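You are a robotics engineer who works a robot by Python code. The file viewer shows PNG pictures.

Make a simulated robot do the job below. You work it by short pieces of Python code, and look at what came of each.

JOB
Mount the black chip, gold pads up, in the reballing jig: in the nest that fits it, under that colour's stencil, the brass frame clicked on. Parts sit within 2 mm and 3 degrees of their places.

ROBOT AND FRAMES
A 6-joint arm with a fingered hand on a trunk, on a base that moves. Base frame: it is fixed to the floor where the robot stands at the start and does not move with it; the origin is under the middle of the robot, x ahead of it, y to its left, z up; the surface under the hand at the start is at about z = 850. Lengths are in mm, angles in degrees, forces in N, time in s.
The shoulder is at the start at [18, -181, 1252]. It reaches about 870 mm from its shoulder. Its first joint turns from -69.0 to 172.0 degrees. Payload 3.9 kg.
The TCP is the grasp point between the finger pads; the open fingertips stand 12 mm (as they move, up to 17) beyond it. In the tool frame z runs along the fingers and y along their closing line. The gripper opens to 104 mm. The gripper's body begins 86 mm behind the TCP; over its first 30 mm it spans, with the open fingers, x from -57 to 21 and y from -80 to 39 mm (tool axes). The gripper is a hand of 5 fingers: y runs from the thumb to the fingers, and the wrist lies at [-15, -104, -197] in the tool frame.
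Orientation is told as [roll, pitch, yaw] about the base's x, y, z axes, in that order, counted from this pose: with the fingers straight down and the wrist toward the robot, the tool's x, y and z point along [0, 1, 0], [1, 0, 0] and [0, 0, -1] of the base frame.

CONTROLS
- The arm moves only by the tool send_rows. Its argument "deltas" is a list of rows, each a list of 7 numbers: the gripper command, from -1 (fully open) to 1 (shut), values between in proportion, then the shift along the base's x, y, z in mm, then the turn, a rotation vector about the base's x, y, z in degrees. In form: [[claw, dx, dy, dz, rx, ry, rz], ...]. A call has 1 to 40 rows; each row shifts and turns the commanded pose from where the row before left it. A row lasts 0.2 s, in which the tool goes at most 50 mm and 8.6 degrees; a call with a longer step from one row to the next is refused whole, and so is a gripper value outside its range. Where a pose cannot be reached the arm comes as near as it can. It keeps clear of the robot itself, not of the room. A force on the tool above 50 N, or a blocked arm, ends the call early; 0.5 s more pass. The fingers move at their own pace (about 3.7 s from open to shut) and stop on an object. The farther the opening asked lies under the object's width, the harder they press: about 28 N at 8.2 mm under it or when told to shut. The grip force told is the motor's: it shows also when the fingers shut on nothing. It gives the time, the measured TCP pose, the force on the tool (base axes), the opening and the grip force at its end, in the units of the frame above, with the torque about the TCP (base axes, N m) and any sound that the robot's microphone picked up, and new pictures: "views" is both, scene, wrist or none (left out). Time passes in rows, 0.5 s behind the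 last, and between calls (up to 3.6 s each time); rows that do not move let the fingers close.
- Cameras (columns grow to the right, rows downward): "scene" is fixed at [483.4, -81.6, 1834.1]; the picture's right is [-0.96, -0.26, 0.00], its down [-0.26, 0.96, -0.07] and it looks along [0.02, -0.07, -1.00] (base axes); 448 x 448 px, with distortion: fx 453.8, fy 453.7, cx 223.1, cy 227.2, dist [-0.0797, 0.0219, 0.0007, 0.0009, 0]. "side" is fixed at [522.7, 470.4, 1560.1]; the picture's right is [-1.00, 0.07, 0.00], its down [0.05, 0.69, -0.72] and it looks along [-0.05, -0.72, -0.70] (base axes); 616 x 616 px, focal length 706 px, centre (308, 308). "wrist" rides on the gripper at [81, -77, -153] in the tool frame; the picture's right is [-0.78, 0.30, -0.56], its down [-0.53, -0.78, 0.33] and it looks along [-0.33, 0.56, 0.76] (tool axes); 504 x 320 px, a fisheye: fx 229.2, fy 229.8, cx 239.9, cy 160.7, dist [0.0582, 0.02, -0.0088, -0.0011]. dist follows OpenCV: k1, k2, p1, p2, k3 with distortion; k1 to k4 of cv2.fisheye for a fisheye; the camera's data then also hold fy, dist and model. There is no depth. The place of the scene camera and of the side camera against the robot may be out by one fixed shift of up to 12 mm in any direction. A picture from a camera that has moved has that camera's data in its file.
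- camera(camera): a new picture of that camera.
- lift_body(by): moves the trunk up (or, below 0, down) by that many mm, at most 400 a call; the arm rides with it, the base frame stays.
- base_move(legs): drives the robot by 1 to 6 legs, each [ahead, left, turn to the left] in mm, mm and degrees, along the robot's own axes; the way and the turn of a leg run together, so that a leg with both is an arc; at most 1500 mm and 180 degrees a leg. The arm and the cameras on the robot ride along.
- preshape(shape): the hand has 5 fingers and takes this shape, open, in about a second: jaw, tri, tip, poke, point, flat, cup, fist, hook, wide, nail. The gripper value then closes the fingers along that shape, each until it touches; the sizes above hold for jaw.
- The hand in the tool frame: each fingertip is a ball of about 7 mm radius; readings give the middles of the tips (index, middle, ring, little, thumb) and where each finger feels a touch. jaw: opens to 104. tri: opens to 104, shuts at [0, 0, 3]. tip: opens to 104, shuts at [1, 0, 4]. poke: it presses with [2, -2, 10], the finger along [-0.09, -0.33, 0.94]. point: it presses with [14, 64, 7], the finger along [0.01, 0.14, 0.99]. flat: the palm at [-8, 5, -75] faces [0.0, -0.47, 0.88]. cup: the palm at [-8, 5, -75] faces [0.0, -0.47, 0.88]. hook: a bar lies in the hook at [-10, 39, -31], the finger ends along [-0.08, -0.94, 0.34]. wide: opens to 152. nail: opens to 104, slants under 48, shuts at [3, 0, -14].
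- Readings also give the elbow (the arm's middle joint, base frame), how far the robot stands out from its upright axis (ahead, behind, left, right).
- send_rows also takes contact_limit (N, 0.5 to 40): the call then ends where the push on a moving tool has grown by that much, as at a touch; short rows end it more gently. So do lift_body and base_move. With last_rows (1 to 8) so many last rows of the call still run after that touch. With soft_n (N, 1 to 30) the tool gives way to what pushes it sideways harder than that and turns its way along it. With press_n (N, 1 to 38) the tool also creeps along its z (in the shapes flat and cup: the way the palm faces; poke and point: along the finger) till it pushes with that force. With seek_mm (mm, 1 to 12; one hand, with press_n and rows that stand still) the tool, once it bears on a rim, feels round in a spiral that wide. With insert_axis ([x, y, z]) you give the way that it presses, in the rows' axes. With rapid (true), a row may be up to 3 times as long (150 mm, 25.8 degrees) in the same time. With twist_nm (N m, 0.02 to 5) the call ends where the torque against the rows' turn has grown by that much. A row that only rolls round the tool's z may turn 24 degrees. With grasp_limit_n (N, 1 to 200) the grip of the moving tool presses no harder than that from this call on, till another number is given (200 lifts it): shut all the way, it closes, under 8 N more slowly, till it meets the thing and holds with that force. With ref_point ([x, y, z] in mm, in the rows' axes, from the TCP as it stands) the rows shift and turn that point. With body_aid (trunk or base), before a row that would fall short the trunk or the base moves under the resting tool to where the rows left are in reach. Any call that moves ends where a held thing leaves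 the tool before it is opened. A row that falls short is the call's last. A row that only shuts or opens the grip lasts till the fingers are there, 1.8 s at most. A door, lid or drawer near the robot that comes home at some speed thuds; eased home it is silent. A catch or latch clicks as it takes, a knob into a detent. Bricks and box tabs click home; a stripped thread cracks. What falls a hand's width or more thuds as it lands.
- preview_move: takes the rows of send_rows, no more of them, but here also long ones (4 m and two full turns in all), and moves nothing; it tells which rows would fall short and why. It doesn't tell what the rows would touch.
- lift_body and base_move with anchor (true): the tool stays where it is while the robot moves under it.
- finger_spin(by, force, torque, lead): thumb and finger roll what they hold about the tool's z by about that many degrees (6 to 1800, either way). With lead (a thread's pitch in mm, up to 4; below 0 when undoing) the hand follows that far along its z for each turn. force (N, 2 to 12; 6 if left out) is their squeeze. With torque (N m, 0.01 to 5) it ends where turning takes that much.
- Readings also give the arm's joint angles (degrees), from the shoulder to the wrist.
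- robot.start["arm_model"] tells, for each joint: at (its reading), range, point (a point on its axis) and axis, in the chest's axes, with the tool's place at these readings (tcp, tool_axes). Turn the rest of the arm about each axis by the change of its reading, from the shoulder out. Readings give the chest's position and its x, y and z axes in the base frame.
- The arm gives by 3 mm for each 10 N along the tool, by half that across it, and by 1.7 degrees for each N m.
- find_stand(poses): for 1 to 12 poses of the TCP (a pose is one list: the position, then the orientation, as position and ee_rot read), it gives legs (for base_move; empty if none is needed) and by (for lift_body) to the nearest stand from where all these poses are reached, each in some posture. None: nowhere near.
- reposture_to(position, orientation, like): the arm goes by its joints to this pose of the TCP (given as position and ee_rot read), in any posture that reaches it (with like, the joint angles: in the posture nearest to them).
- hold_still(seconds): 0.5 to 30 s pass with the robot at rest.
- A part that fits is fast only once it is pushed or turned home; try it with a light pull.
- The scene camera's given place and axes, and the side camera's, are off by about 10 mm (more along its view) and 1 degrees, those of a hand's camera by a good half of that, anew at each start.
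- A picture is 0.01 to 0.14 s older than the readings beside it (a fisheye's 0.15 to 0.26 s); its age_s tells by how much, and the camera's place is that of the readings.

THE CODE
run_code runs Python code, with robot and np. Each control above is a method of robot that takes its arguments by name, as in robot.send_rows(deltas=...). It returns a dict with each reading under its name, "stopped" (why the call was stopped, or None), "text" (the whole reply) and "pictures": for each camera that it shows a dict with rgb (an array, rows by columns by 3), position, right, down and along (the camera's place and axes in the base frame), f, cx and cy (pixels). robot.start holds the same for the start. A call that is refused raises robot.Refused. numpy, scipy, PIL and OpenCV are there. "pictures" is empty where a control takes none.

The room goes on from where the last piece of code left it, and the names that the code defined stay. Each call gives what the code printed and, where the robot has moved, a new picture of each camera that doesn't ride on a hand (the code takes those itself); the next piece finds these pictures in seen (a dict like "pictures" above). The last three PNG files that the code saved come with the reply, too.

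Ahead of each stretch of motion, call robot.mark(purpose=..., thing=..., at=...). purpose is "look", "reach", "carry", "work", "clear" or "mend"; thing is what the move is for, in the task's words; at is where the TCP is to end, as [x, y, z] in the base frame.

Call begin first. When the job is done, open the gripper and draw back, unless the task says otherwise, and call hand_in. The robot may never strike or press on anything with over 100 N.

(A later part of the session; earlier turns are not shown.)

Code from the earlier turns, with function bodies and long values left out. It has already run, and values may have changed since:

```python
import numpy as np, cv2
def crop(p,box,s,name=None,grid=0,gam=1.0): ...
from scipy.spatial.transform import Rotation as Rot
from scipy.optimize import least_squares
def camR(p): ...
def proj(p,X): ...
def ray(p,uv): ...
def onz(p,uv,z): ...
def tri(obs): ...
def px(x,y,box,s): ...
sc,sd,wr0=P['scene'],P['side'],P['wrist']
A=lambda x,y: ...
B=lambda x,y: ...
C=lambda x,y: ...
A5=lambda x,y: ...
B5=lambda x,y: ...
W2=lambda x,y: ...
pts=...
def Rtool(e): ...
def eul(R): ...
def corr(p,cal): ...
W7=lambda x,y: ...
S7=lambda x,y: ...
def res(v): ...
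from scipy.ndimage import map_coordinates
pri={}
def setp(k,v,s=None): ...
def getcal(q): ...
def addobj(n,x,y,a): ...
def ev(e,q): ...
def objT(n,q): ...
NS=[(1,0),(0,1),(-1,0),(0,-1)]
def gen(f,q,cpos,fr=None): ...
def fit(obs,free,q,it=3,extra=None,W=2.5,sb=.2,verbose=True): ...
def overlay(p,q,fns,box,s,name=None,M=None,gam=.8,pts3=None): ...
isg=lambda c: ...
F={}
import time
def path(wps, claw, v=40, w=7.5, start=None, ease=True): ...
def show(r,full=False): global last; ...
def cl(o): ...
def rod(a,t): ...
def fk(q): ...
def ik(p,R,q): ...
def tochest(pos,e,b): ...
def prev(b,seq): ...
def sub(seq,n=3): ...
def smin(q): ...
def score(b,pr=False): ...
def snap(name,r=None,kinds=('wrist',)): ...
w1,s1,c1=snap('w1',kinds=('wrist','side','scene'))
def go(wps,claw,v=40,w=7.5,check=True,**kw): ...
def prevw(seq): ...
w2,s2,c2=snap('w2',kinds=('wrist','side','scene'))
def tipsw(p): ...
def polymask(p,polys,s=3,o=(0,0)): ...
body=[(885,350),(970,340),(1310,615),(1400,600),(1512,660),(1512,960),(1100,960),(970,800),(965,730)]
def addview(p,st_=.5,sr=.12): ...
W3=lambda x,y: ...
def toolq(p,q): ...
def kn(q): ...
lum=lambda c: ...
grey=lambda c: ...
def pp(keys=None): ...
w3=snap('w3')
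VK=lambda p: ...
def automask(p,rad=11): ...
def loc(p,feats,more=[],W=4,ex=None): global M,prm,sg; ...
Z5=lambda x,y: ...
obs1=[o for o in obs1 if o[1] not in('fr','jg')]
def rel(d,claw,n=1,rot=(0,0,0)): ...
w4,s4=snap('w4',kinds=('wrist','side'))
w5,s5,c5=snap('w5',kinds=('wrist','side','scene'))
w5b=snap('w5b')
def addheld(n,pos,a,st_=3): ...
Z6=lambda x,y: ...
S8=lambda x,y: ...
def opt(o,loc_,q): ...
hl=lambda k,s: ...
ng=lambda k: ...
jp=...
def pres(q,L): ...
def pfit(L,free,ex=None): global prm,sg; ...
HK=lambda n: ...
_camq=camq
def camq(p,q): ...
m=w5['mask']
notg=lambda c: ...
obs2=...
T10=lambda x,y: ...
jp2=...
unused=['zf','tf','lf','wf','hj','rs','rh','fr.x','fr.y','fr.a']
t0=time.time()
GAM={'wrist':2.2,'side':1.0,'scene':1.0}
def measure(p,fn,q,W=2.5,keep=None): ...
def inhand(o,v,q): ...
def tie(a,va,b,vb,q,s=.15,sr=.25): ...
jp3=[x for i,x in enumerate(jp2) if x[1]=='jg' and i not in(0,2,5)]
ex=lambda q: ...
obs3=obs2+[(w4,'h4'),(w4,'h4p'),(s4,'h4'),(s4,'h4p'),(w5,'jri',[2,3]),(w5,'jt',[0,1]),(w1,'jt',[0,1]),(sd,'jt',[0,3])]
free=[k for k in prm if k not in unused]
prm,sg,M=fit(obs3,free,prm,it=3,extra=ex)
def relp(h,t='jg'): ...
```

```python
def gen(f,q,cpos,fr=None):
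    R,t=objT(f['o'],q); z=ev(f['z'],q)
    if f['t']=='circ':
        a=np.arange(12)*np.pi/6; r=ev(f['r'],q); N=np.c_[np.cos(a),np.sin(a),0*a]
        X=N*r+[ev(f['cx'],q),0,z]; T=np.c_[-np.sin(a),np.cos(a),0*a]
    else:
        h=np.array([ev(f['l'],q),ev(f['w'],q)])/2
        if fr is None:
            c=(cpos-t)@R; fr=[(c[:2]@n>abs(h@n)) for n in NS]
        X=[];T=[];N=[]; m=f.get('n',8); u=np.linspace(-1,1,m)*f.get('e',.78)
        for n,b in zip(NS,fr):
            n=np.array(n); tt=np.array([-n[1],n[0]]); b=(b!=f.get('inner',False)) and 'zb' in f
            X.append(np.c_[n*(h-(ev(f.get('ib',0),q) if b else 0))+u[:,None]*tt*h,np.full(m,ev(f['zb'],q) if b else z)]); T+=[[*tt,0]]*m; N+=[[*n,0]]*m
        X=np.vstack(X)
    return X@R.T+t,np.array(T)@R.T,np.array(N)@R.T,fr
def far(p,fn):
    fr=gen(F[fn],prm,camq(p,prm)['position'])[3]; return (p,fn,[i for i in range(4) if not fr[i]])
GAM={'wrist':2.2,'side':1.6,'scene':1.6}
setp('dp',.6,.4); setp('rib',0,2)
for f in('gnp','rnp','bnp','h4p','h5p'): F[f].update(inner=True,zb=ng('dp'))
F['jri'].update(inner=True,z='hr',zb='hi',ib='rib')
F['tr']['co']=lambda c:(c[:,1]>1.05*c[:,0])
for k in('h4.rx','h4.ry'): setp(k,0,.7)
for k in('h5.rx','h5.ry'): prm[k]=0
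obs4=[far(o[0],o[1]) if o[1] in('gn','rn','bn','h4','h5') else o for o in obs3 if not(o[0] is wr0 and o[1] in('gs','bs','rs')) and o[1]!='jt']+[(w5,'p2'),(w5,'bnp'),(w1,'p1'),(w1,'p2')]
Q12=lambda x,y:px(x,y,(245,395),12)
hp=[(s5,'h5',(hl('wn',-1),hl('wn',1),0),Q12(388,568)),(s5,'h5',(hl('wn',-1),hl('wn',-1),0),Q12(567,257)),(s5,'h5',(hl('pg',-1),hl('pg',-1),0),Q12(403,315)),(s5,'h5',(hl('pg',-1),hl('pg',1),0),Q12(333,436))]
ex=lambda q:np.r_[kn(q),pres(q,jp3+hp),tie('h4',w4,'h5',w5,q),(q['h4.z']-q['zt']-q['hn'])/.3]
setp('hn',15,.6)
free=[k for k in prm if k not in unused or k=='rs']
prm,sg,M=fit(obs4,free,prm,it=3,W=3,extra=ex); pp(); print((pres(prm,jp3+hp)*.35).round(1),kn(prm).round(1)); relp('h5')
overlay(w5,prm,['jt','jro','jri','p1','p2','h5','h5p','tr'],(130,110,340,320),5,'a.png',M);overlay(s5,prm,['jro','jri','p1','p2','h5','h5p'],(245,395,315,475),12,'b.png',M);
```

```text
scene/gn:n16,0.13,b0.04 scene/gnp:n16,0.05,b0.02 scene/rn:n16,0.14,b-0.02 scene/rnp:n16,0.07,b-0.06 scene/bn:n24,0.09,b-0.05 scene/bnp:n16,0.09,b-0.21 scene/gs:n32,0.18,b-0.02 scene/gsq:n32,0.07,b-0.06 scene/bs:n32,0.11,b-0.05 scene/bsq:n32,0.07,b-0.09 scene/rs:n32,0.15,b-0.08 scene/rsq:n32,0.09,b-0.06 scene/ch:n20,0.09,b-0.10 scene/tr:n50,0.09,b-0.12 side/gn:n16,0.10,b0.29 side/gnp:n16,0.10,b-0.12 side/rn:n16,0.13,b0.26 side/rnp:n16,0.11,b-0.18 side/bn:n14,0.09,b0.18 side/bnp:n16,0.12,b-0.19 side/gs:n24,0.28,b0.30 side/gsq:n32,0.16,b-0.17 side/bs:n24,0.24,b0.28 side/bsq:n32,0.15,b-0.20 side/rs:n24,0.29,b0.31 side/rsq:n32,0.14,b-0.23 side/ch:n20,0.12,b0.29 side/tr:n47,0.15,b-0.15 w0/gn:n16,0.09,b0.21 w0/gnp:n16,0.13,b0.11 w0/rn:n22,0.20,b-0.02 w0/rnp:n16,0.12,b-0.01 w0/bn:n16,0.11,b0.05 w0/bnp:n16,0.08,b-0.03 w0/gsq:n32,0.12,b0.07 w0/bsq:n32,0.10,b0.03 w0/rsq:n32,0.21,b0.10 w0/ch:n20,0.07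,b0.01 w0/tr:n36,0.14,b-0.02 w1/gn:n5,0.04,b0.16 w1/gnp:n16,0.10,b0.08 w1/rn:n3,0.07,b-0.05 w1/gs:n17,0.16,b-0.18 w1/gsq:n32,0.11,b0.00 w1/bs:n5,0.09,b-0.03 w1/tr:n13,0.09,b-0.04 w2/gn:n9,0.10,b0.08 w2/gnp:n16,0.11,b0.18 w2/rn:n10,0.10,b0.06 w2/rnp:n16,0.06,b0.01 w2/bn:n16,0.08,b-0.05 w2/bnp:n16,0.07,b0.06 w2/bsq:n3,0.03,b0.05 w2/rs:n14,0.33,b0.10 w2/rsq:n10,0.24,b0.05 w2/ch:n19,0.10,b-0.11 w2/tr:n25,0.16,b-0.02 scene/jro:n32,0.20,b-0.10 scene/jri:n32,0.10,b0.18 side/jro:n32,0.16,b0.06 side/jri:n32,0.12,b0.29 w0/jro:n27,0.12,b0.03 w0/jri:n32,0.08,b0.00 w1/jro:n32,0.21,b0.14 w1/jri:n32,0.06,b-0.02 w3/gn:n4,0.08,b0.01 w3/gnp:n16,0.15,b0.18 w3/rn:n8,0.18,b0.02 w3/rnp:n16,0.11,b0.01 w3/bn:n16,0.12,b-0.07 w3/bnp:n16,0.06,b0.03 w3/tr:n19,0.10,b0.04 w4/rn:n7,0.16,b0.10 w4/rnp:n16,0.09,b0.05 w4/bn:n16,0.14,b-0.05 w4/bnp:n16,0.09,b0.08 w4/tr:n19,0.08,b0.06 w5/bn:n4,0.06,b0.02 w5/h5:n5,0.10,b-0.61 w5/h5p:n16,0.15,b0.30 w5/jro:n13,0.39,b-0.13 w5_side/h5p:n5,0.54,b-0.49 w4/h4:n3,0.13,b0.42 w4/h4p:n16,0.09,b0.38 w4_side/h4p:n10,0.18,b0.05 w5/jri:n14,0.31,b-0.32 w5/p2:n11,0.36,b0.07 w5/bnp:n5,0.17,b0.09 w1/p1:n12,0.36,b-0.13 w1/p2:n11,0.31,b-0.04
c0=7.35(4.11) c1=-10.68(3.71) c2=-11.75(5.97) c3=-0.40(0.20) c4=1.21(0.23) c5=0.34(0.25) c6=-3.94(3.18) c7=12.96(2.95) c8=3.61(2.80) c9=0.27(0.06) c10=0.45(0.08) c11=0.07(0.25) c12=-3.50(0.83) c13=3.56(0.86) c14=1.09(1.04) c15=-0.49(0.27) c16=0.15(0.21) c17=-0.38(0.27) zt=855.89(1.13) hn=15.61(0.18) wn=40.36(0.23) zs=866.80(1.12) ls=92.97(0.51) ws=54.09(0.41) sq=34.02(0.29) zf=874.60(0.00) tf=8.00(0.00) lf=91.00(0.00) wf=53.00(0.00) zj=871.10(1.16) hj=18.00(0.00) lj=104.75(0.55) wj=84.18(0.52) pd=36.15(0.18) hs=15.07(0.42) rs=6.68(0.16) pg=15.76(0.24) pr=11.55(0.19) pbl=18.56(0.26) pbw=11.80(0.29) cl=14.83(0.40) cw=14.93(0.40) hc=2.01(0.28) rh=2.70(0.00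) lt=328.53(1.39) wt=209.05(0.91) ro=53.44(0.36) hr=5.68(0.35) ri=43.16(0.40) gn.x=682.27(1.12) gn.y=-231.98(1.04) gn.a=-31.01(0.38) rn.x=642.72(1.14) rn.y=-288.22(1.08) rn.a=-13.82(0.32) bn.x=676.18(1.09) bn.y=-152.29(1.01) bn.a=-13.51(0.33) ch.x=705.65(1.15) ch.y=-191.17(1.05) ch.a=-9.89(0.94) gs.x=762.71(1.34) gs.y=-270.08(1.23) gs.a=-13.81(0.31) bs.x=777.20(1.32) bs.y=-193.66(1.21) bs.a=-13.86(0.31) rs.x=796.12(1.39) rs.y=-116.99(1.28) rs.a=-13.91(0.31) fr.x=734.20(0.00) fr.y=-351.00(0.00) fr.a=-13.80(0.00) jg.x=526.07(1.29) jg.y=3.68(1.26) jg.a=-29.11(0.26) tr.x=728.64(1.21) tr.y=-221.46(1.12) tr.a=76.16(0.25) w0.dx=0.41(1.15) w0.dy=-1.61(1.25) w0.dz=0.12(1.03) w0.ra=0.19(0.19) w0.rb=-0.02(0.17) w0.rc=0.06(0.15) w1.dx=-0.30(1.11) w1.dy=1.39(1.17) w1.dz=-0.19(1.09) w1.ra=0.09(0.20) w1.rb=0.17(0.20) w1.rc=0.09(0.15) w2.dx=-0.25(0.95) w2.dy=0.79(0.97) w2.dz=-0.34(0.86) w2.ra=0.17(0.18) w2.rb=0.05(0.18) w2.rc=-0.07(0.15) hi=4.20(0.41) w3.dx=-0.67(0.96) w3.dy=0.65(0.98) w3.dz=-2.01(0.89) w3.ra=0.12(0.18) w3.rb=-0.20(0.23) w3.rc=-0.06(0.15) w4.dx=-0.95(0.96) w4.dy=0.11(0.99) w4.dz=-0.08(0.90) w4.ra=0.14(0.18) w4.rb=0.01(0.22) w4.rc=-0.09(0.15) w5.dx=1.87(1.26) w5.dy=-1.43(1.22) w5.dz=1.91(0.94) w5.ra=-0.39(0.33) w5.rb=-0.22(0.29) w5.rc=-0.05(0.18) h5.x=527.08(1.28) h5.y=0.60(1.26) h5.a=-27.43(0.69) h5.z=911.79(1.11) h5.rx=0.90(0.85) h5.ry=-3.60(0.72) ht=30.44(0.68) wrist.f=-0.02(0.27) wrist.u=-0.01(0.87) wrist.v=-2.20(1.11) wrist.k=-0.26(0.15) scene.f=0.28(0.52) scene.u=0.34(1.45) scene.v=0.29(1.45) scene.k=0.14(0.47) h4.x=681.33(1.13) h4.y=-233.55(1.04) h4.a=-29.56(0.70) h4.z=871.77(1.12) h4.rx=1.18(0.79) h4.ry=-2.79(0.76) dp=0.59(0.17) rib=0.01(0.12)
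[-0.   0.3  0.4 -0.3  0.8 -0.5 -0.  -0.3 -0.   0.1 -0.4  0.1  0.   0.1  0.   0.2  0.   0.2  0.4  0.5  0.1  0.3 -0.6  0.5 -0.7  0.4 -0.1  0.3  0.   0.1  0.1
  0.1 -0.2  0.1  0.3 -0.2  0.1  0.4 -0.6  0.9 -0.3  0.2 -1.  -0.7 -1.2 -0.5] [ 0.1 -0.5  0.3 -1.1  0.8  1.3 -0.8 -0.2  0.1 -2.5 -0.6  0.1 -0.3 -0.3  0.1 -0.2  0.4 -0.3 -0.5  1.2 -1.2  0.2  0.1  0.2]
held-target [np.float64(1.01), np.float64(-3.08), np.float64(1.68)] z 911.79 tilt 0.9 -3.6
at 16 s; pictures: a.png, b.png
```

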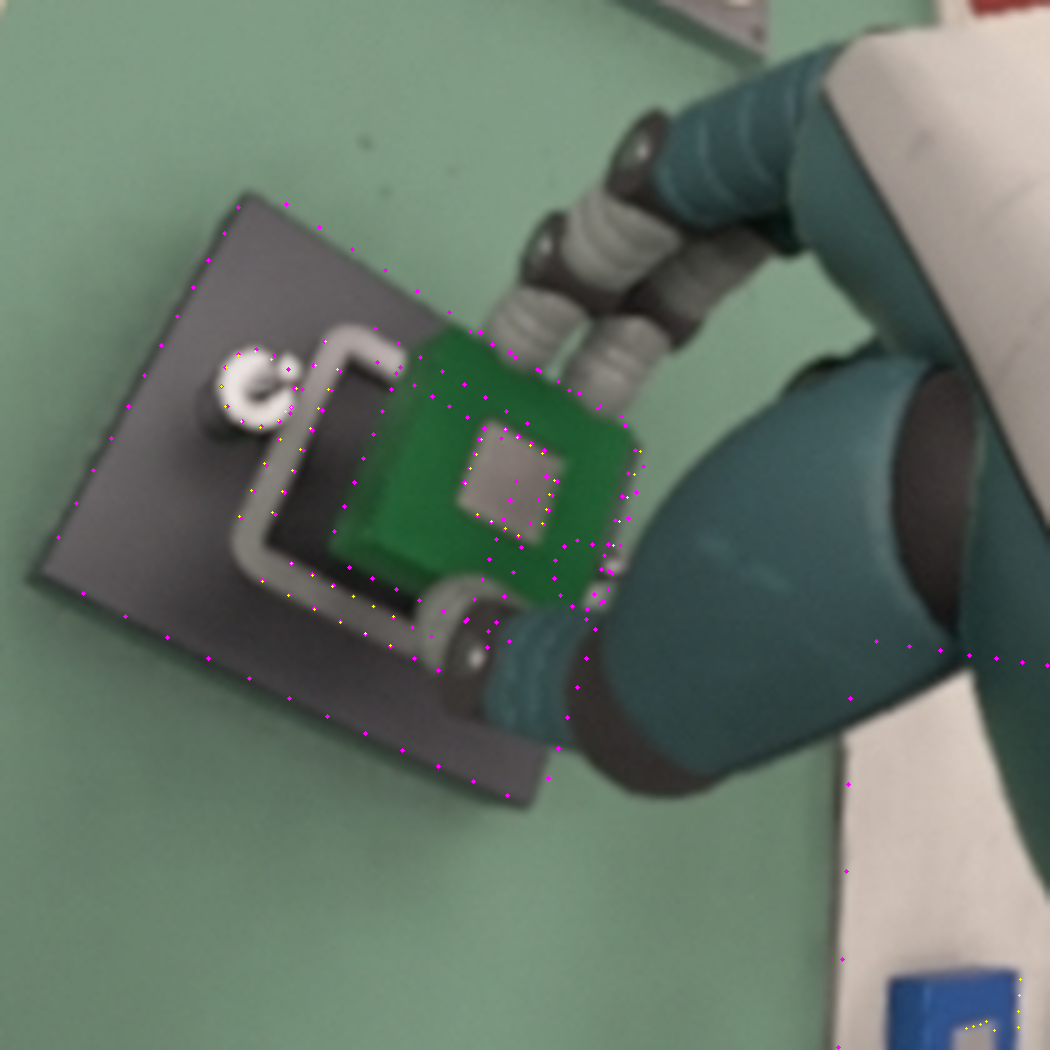

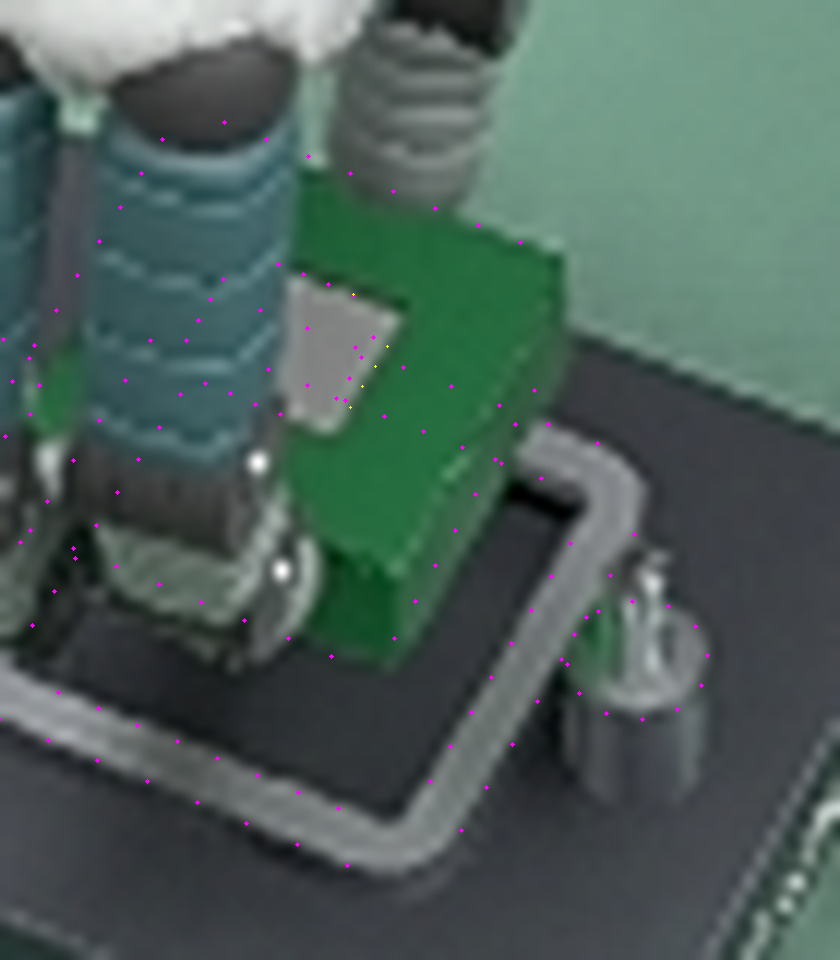

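```python
WV=[wr0,w1,w2,w3,w4,w5]
MP=np.array([80.7,-76.8,-153.1]); MR=Rot.from_matrix([v['Rt'].T@camR(v).T for v in WV]).mean().as_matrix()
def rigid(p):
    if p.get('rigid'): return
    R2=camR(p).T@MR.T; R=Rot.from_matrix([R2,p['Rt']]).mean().as_matrix(); t=.6*p['tcp']+.4*(p['position']-R@MP)
    p['read']=p['tcp']; p['Rt']=R; p['tcp']=t; p['position']=t+R@MP; p['right'],p['down'],p['along']=(R@MR).T; p['rigid']=True
for v in WV:
    c=_camq(v,prm); rigid(v); ks=VK(v)
    def rs(x):
        q=dict(prm); q.update(zip(ks,x)); d=_camq(v,q); return np.r_[d['position']-c['position'],200*(camR(d)-camR(c)).ravel()]
    prm.update(zip(ks,least_squares(rs,[prm[k] for k in ks]).x))
_snap=snap
def snap(name,kinds=('wrist',)):
    o=_snap(name,kinds=kinds)
    for p in (o if isinstance(o,list) else [o]):
        if p['kind']=='wrist': rigid(p)
    return o
ex=lambda q:np.r_[kn(q),pres(q,jp3+hp),tie('h4',w4,'h5',w5,q,.3,.6),(q['h4.z']-q['zt']-q['hn'])/.4]
prm,sg,M=fit(obs4,free,prm,it=3,W=3,extra=ex,verbose=False); pp(); print((pres(prm,jp3+hp)*.35).round(1),kn(prm).round(1)); relp('h5'); print(inhand('h5',w5,prm)[1],inhand('h4',w4,prm)[1])
overlay(w5,prm,['jt','jro','jri','p1','p2','h5','h5p','tr'],(130,110,340,320),5,'a.png',M);overlay(s5,prm,['jro','jri','p1','p2','h5','h5p'],(245,395,315,475),12,'b.png',M);
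```

```text
c0=8.28(4.13) c1=-9.94(3.69) c2=-12.21(5.95) c3=-0.45(0.20) c4=1.24(0.23) c5=0.25(0.24) c6=-2.60(3.09) c7=12.67(2.91) c8=2.91(2.77) c9=0.25(0.06) c10=0.44(0.08) c11=-0.02(0.24) c12=-4.06(0.82) c13=3.85(0.86) c14=1.18(1.02) c15=-0.44(0.26) c16=0.08(0.21) c17=-0.23(0.26) zt=855.68(1.12) hn=15.60(0.18) wn=40.31(0.22) zs=866.61(1.11) ls=92.95(0.50) ws=54.08(0.41) sq=34.01(0.28) zf=874.60(0.00) tf=8.00(0.00) lf=91.00(0.00) wf=53.00(0.00) zj=870.95(1.15) hj=18.00(0.00) lj=104.64(0.55) wj=84.09(0.52) pd=36.15(0.18) hs=15.07(0.42) rs=6.63(0.16) pg=15.75(0.24) pr=11.54(0.19) pbl=18.56(0.26) pbw=11.79(0.29) cl=14.82(0.40) cw=14.92(0.40) hc=2.05(0.28) rh=2.70(0.00) lt=328.51(1.38) wt=209.03(0.91) ro=53.39(0.36) hr=5.65(0.35) ri=43.11(0.39) gn.x=682.57(1.12) gn.y=-232.37(1.00) gn.a=-31.11(0.38) rn.x=642.93(1.14) rn.y=-288.56(1.05) rn.a=-13.91(0.31) bn.x=676.59(1.09) bn.y=-152.67(0.97) bn.a=-13.59(0.32) ch.x=705.99(1.14) ch.y=-191.60(1.02) ch.a=-9.99(0.94) gs.x=762.92(1.33) gs.y=-270.59(1.20) gs.a=-13.89(0.30) bs.x=777.51(1.31) bs.y=-194.19(1.18) bs.a=-13.95(0.30) rs.x=796.53(1.39) rs.y=-117.58(1.25) rs.a=-13.99(0.30) fr.x=734.20(0.00) fr.y=-351.00(0.00) fr.a=-13.80(0.00) jg.x=526.79(1.26) jg.y=3.50(1.22) jg.a=-29.22(0.26) tr.x=728.93(1.21) tr.y=-221.97(1.09) tr.a=76.08(0.24) w0.dx=0.91(1.15) w0.dy=-0.80(1.18) w0.dz=0.21(1.02) w0.ra=0.21(0.19) w0.rb=-0.07(0.17) w0.rc=0.09(0.15) w1.dx=-0.80(1.11) w1.dy=1.03(1.12) w1.dz=0.23(1.08) w1.ra=0.06(0.20) w1.rb=0.13(0.20) w1.rc=0.14(0.15) w2.dx=-0.43(0.95) w2.dy=0.10(0.94) w2.dz=-0.58(0.85) w2.ra=0.20(0.18) w2.rb=0.06(0.18) w2.rc=-0.11(0.15) hi=4.17(0.41) w3.dx=-0.51(0.96) w3.dy=0.51(0.95) w3.dz=-1.39(0.87) w3.ra=0.12(0.18) w3.rb=-0.16(0.22) w3.rc=-0.08(0.15) w4.dx=-0.76(0.96) w4.dy=0.37(0.96) w4.dz=-0.28(0.89) w4.ra=0.13(0.18) w4.rb=-0.03(0.22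) w4.rc=-0.05(0.15) w5.dx=1.55(1.23) w5.dy=-1.21(1.19) w5.dz=1.48(0.94) w5.ra=-0.59(0.37) w5.rb=-0.17(0.29) w5.rc=-0.06(0.18) h5.x=527.58(1.26) h5.y=0.42(1.22) h5.a=-27.41(0.64) h5.z=911.74(1.10) h5.rx=1.07(0.96) h5.ry=-4.66(0.75) ht=30.41(0.67) wrist.f=0.05(0.27) wrist.u=0.21(0.87) wrist.v=-1.88(1.08) wrist.k=-0.20(0.15) scene.f=0.27(0.52) scene.u=0.36(1.45) scene.v=0.30(1.45) scene.k=0.14(0.47) h4.x=681.78(1.13) h4.y=-233.90(1.01) h4.a=-29.18(0.71) h4.z=871.45(1.10) h4.rx=0.64(0.69) h4.ry=-1.75(0.87) dp=0.56(0.17) rib=0.01(0.12)
[-0.1  0.4  0.3 -0.3  0.7 -0.6 -0.1 -0.3 -0.   0.1 -0.3  0.1  0.   0.1  0.   0.2  0.   0.2  0.4  0.5  0.1  0.3 -0.6  0.5 -0.6  0.3 -0.1  0.3  0.   0.1  0.1
  0.1 -0.2  0.1  0.3 -0.2  0.1  0.3 -0.4  0.9 -0.2  0.3 -0.8 -0.7 -1.  -0.5] [-0.3  0.3 -0.1 -0.4  0.3  2.1 -1.4  0.2 -0.4 -1.2 -0.3 -0.1  0.  -0.6 -0.5  0.1 -0.1  0.   0.6  0.4 -0.1 -0.6  1.  -0.3]
held-target [np.float64(0.79), np.float64(-3.08), np.float64(1.81)] z 911.74 tilt 1.07 -4.66
[ 0.9  -1.58  2.61] [ 0.57 -1.15  2.86]
at 16 s; pictures: a.png, b.png
```

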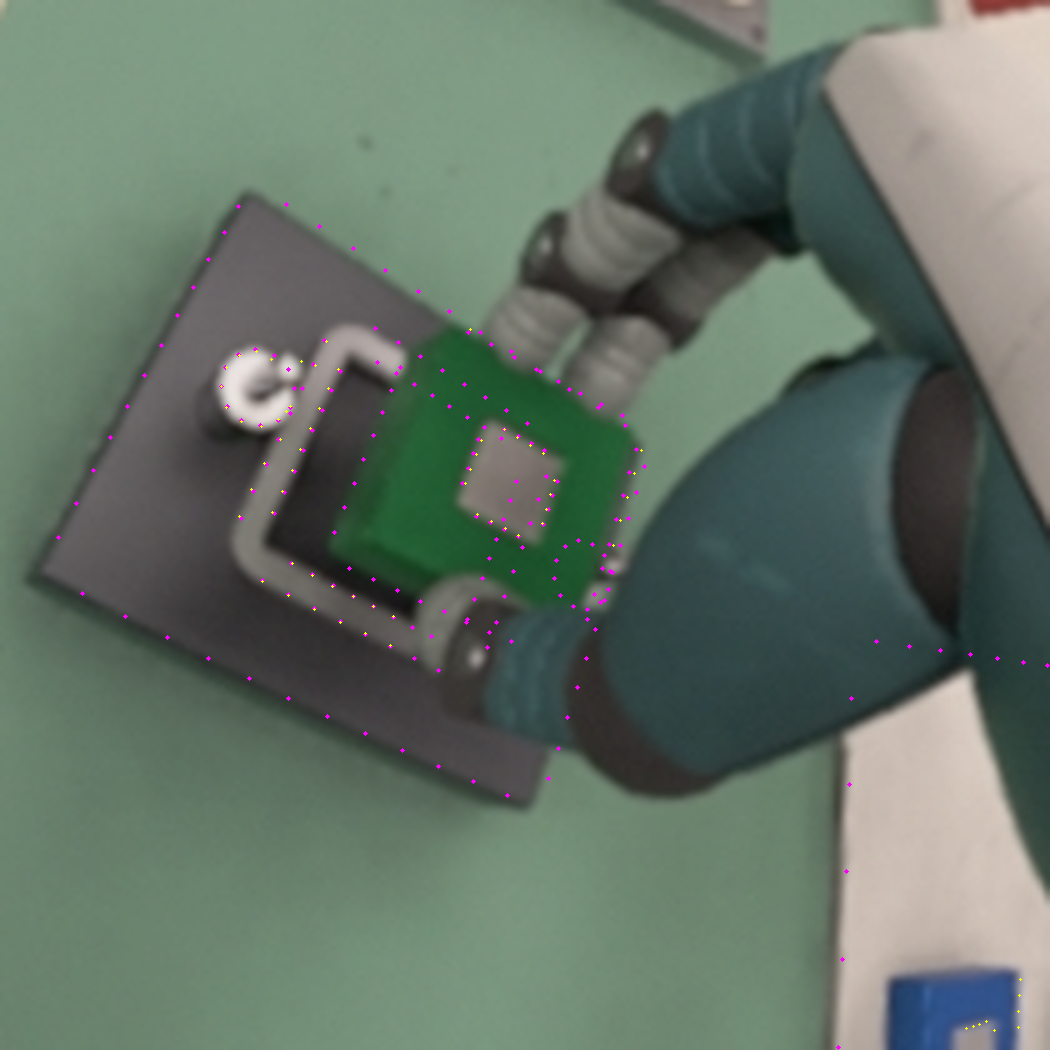

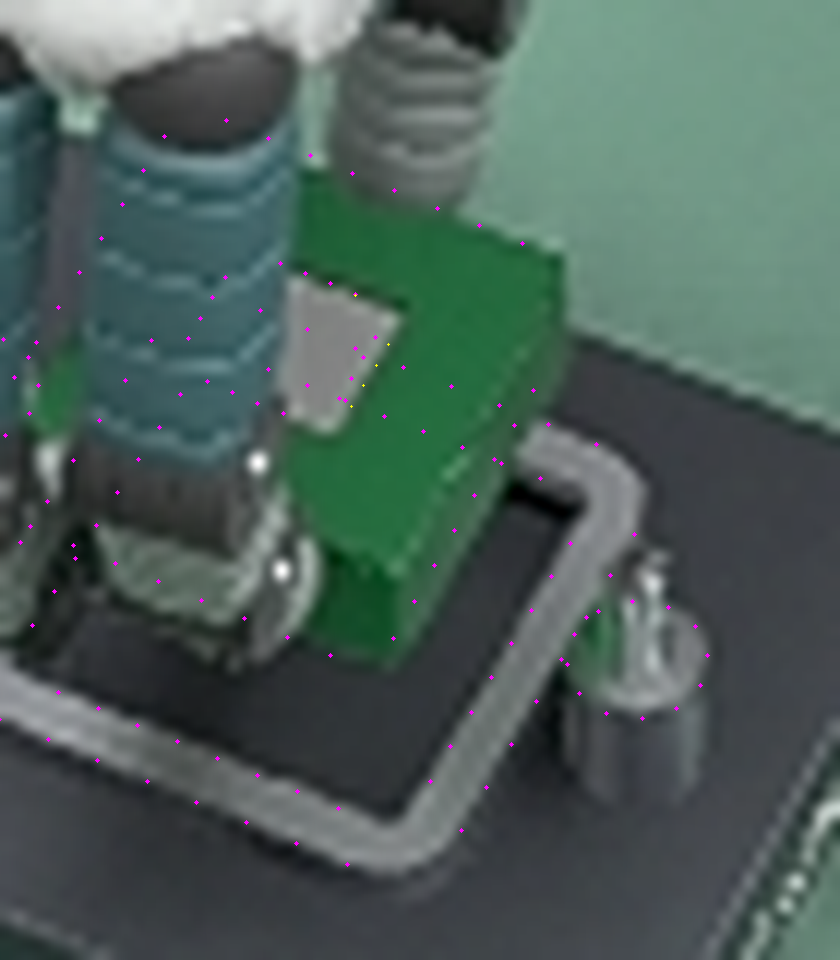

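```python
show(robot.hold_still(seconds=.5))
w6,s6=snap('w6',kinds=('wrist','side'))
def shift(a,b,box):
    g=lambda p:cv2.cvtColor(p['rgb'],cv2.COLOR_RGB2GRAY)[box[1]:box[3],box[0]:box[2]].astype(np.float32)
    return cv2.findTransformECC(g(a),g(b),np.eye(2,3,dtype=np.float32),cv2.MOTION_TRANSLATION,(3,100,1e-6),None,1)[1][:,2]
print(w5b['age_s'],w6['age_s'],'jig in wrist',shift(w5,w5b,(130,140,195,240)),shift(w5,w6,(130,140,195,240)),'nest in wrist',shift(w5,w6,(215,188,250,222)),'nest in side',shift(s5,s6,(235,390,285,435)),'jig in side',shift(sd,s6,(290,440,330,500)),shift(sd,s5,(290,440,330,500)),'tray',shift(sd,s6,(10,350,110,410)))
print(w6['tcp'],w5['tcp'])
```

```text
{'stopped': None, 'time_s': 16.1, 'position': [528.1, 2.3, 913.3], 'ee_rot': [-0.1, -0.3, 60.7], 'wrist_force': [-0.5, -0.7, -0.8], 'mean force': [0.02, -0.32, -0.62], 'moment': [-0.02, 0.02, -0.02], 'opening': 34.5, 'finger_force': 11.5, 'shape': 'tri', 'fingertips': [[9.0, 22.3, 3.8], [-9.4, 24.3, 3.4], [-25.9, -5.1, -65.3], [-36.5, -5.2, -70.4], [-0.5, -26.6, 2.8]], 'touch': [[8.6, 19.4, 4.0], [-8.5, 18.6, 4.0], None, None, [-0.2, -20.6, 4.1]], 'joint angles': [28.1, 6.8, 0.0, 97.4, 10.6, -86.6, -4.8]}
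0.178 0.186 jig in wrist [ 0. -0.] [3.5  1.27] nest in wrist [0.29 0.17] nest in side [0.54 0.71] jig in side [-0.05 -0.06] [-0.06 -0.06] tray [ 0.08 -0.02]
[527.79   2.5  913.25] [527.58   2.59 912.88]
at 16 s; pictures: scene, side
```

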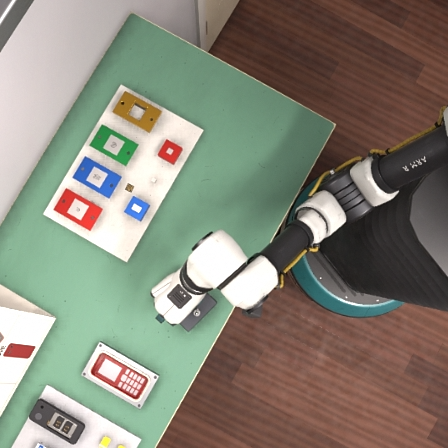

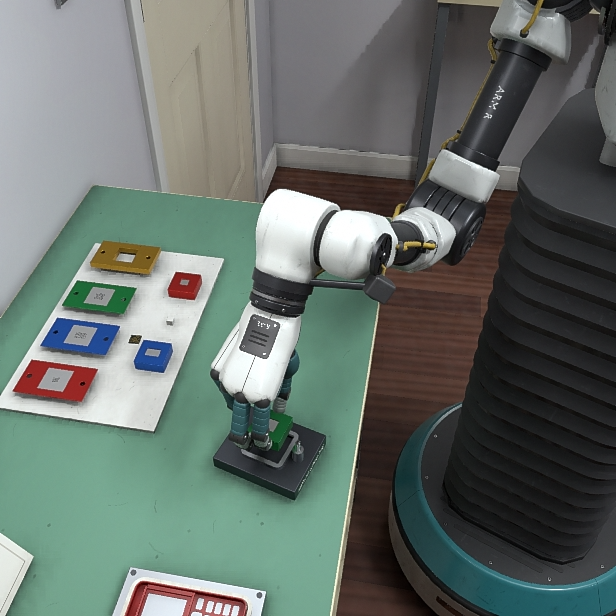

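```python
w6['mask']=w5['mask']; s6['mask']=cv2.dilate(s5['mask'].astype(np.uint8),np.ones((1,1)))>0
addview(w6,.6,.15)
for k in VK(w4)[:3]: pri[k]=(0,.6)
for k in VK(w4)[3:]: pri[k]=(0,.15)
for k in VK(w5)[:3]: pri[k]=(0,5.)
addheld('h5',(526.5,1.5,910.5),-28,1.5)
obs5=[o for o in obs4 if not(o[1] in('h5','h5p') or o[0] is w5)]+[far(w6,'h5'),(w6,'h5p'),(s6,'h5p'),(w6,'jro',[2,3]),(w6,'jri',[2,3]),(w6,'p2'),far(w6,'bn'),(w6,'bnp')]
jp4=[x for x in jp3 if x[0] is not w5]
ex=lambda q:np.r_[kn(q),pres(q,jp4),tie('h4',w4,'h5',w6,q,.3,.6),(q['h4.z']-q['zt']-q['hn'])/.4]
free=[k for k in prm if (k not in unused or k=='rs') and not k.startswith('w5.')]
prm,sg,M=fit([o for o in obs5 if o[0] is w6 or o[0] is s6],VK(w6)+HK('h5'),prm,it=2,W=4,extra=ex,verbose=False)
prm,sg,M=fit(obs5,free,prm,it=3,W=3,extra=ex,verbose=False); pp(); relp('h5'); print(inhand('h5',w6,prm)[1],inhand('h4',w4,prm)[1])
overlay(w6,prm,['jt','jro','jri','p1','p2','h5','h5p','tr'],(130,110,340,320),5,'a.png',M);overlay(s6,prm,['jro','jri','p1','p2','h5','h5p'],(245,395,315,475),12,'b.png',M);
```

```text
c0=8.66(4.06) c1=-8.26(3.57) c2=-12.78(5.36) c3=-0.56(0.19) c4=1.22(0.23) c5=0.17(0.15) c6=-2.41(1.94) c7=12.35(1.70) c8=1.76(1.98) c9=0.21(0.06) c10=0.36(0.07) c11=-0.06(0.15) c12=-4.08(0.70) c13=3.64(0.72) c14=1.17(0.91) c15=-0.47(0.24) c16=0.05(0.19) c17=-0.11(0.19) zt=856.06(0.82) hn=15.50(0.17) wn=40.27(0.18) zs=867.05(0.83) ls=92.94(0.40) ws=54.06(0.37) sq=34.00(0.26) zf=874.60(0.00) tf=8.00(0.00) lf=91.00(0.00) wf=53.00(0.00) zj=871.09(0.90) hj=18.00(0.00) lj=104.51(0.48) wj=84.26(0.49) pd=36.09(0.13) hs=15.81(0.43) rs=6.69(0.17) pg=15.45(0.20) pr=11.52(0.18) pbl=18.49(0.25) pbw=11.69(0.29) cl=14.81(0.40) cw=14.91(0.40) hc=2.06(0.28) rh=2.70(0.00) lt=328.39(0.88) wt=209.06(0.60) ro=53.21(0.30) hr=5.71(0.35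) ri=42.83(0.32) gn.x=683.11(0.77) gn.y=-232.70(0.62) gn.a=-31.18(0.33) rn.x=643.44(0.80) rn.y=-288.86(0.68) rn.a=-13.98(0.24) bn.x=677.18(0.72) bn.y=-153.00(0.56) bn.a=-13.65(0.26) ch.x=706.55(0.77) ch.y=-191.97(0.61) ch.a=-10.04(0.92) gs.x=763.38(0.91) gs.y=-271.00(0.76) gs.a=-13.97(0.23) bs.x=778.00(0.87) bs.y=-194.64(0.71) bs.a=-14.02(0.24) rs.x=797.05(0.90) rs.y=-118.09(0.72) rs.a=-14.05(0.23) fr.x=734.20(0.00) fr.y=-351.00(0.00) fr.a=-13.80(0.00) jg.x=527.69(0.74) jg.y=3.24(0.65) jg.a=-29.32(0.17) tr.x=729.48(0.83) tr.y=-222.40(0.67) tr.a=76.03(0.15) w0.dx=1.31(0.85) w0.dy=-0.86(0.90) w0.dz=0.38(0.77) w0.ra=0.14(0.17) w0.rb=0.00(0.14) w0.rc=0.07(0.12) w1.dx=0.17(0.73) w1.dy=0.98(0.76) w1.dz=0.12(0.82) w1.ra=-0.06(0.17) w1.rb=0.16(0.18) w1.rc=0.12(0.11) w2.dx=0.20(0.53) w2.dy=-0.19(0.51) w2.dz=-0.39(0.48) w2.ra=0.09(0.14) w2.rb=0.08(0.15) w2.rc=-0.11(0.11) hi=4.18(0.41) w3.dx=0.12(0.53) w3.dy=0.21(0.51) w3.dz=-1.21(0.48) w3.ra=0.01(0.14) w3.rb=-0.12(0.21) w3.rc=-0.07(0.11) w4.dx=-0.17(0.52) w4.dy=0.08(0.51) w4.dz=-0.02(0.44) w4.ra=-0.01(0.12) w4.rb=-0.05(0.13) w4.rc=-0.05(0.10) w5.dx=1.55(0.00) w5.dy=-1.21(0.00) w5.dz=1.48(0.00) w5.ra=-0.59(0.00) w5.rb=-0.17(0.00) w5.rc=-0.06(0.00) h5.x=526.81(0.74) h5.y=1.42(0.65) h5.a=-26.85(0.69) h5.z=910.24(0.84) h5.rx=-0.13(0.69) h5.ry=-0.14(0.60) ht=31.12(0.60) wrist.f=0.01(0.24) wrist.u=0.35(0.84) wrist.v=-1.44(1.01) wrist.k=-0.16(0.15) scene.f=0.27(0.52) scene.u=0.44(1.46) scene.v=0.31(1.45) scene.k=0.12(0.47) h4.x=682.54(0.78) h4.y=-234.21(0.62) h4.a=-29.10(0.69) h4.z=871.47(0.83) h4.rx=-0.14(0.57) h4.ry=-0.35(0.52) dp=0.43(0.18) rib=0.01(0.12) w6.dx=-0.01(0.54) w6.dy=-0.09(0.54) w6.dz=0.09(0.45) w6.ra=0.04(0.14) w6.rb=-0.00(0.13) w6.rc=0.02(0.12)
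held-target [np.float64(-0.88), np.float64(-1.83), np.float64(2.47)] z 910.24 tilt -0.13 -0.14
[ 0.36 -1.36  3.09] [ 0.43 -1.07  3.11]
at 16 s; pictures: a.png, b.png
```

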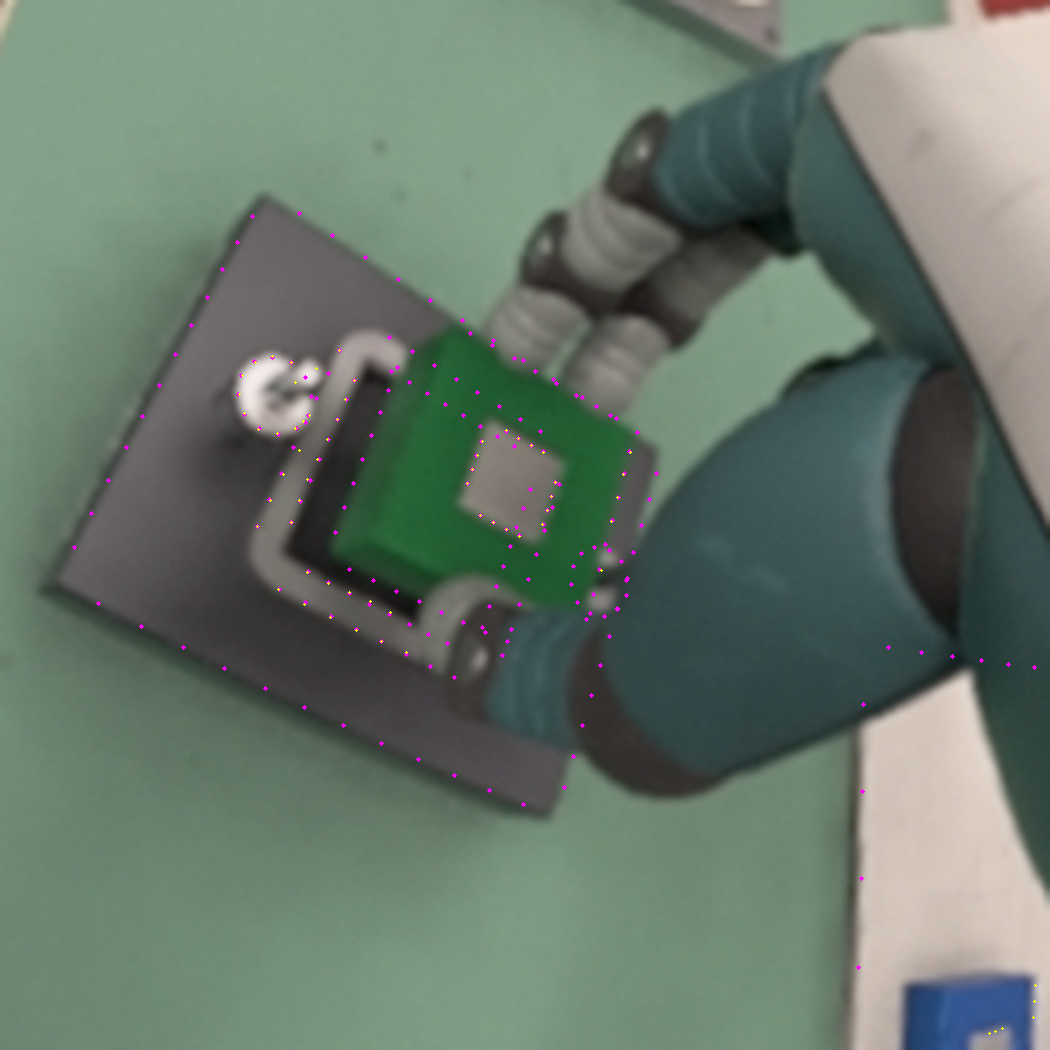

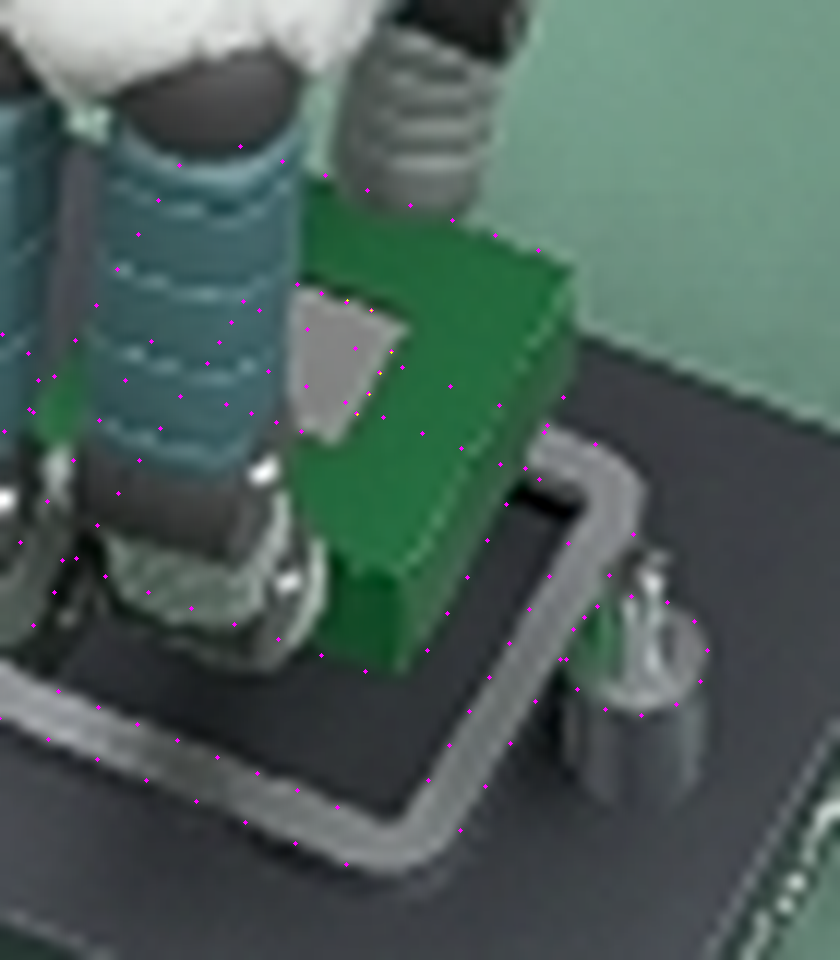

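```python
G=cl(28)
show(robot.send_rows(deltas=rel((.9,1.8,-11),G,2,(0,0,-2.1))+rel((0,0,-3.5),G)+rel((0,0,0),G,2)))
w7,s7=snap('w7',kinds=('wrist','side')); w7['mask']=w5['mask']
def predict(o,o0,v0,v,st_=1.):
    R,t=inhand(o0,v0,prm); Rw=v['Rt']@R; tw=v['Rt']@t+v['tcp']; a=np.degrees(np.arctan2(Rw[1,0],Rw[0,0])); addheld(o,tw,a,st_)
    r=np.degrees(Rot.from_matrix(Rot.from_euler('z',-a,degrees=True).as_matrix()@Rw).as_rotvec()); prm[o+'.rx'],prm[o+'.ry']=r[:2]
def movemask(s_new,s_old,v_new,v_old):
    c=camq(sd,prm); d=(proj(c,v_new['tcp'])-proj(c,v_old['tcp']))[0]
    s_new['mask']=cv2.warpAffine(s_old['mask'].astype(np.uint8),np.float32([[1,0,d[0]],[0,1,d[1]]]),(616,616),flags=cv2.INTER_NEAREST)>0
predict('h7','h5',w6,w7); F['h7']=dict(F['h5'],o='h7');F['h7p']=dict(F['h5p'],o='h7'); movemask(s7,s6,w7,w6)
loc(w7,[far(w7,'h7'),'h7p',(s7,'h7p'),('jro',[2,3]),'p2',('jt',[1])],HK('h7'),ex=lambda q:tie('h7',w7,'h5',w6,q,.3,.8)); relp('h7')
overlay(w7,prm,['jt','jro','p1','p2','h7','h7p'],(150,130,290,280),7,'a.png',M);overlay(s7,prm,['jro','p2','h7','h7p'],(245,405,315,485),12,'b.png',M);
```

```text
{'stopped': None, 'time_s': 17.2, 'position': [528.4, 5.1, 899.1], 'ee_rot': [0.1, -0.1, 58.4], 'wrist_force': [-0.8, -0.2, -0.2], 'mean force': [-0.03, -0.5, -0.72], 'moment': [-0.01, -0.04, 0.0], 'opening': 34.5, 'finger_force': 12.1, 'shape': 'tri', 'fingertips': [[9.0, 22.3, 3.8], [-9.4, 24.3, 3.4], [-25.9, -5.1, -65.3], [-36.5, -5.2, -70.4], [-0.5, -26.6, 2.8]], 'touch': [[8.4, 18.9, 4.1], [-9.3, 18.5, 3.9], None, None, [-0.5, -20.7, 4.4]], 'joint angles': [27.4, 5.9, 0.0, 95.5, 8.5, -84.1, -3.2], "joints allow a turn about the tool's z of": [140.0, -100.0]}
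w7/h7:n5,0.38,b-0.13 w7/h7p:n16,0.09,b0.06 w7_side/h7p:n6,0.08,b-0.13 w7/jro:n11,0.48,b-0.09 w7/p2:n11,0.40,b0.25 w7/jt:n5,0.09,b-0.06
tool [529.32   4.57 899.15] [ 0.07 -0.11 58.45] read [528.91   4.56 898.75] [ 0.11 -0.13 58.45]
w7.dx=0.40(0.17) w7.dy=0.01(0.11) w7.dz=0.40(0.31) w7.ra=-0.04(0.18) w7.rb=-0.03(0.19) w7.rc=0.00(0.17) h7.x=528.28(0.19) h7.y=3.62(0.12) h7.z=896.13(0.29) h7.a=-29.14(0.60) h7.rx=-0.16(0.58) h7.ry=0.12(0.54)
held-target [np.float64(0.59), np.float64(0.37), np.float64(0.18)] z 896.13 tilt -0.16 0.12
at 17 s; pictures: scene, side, a.png, b.png
```

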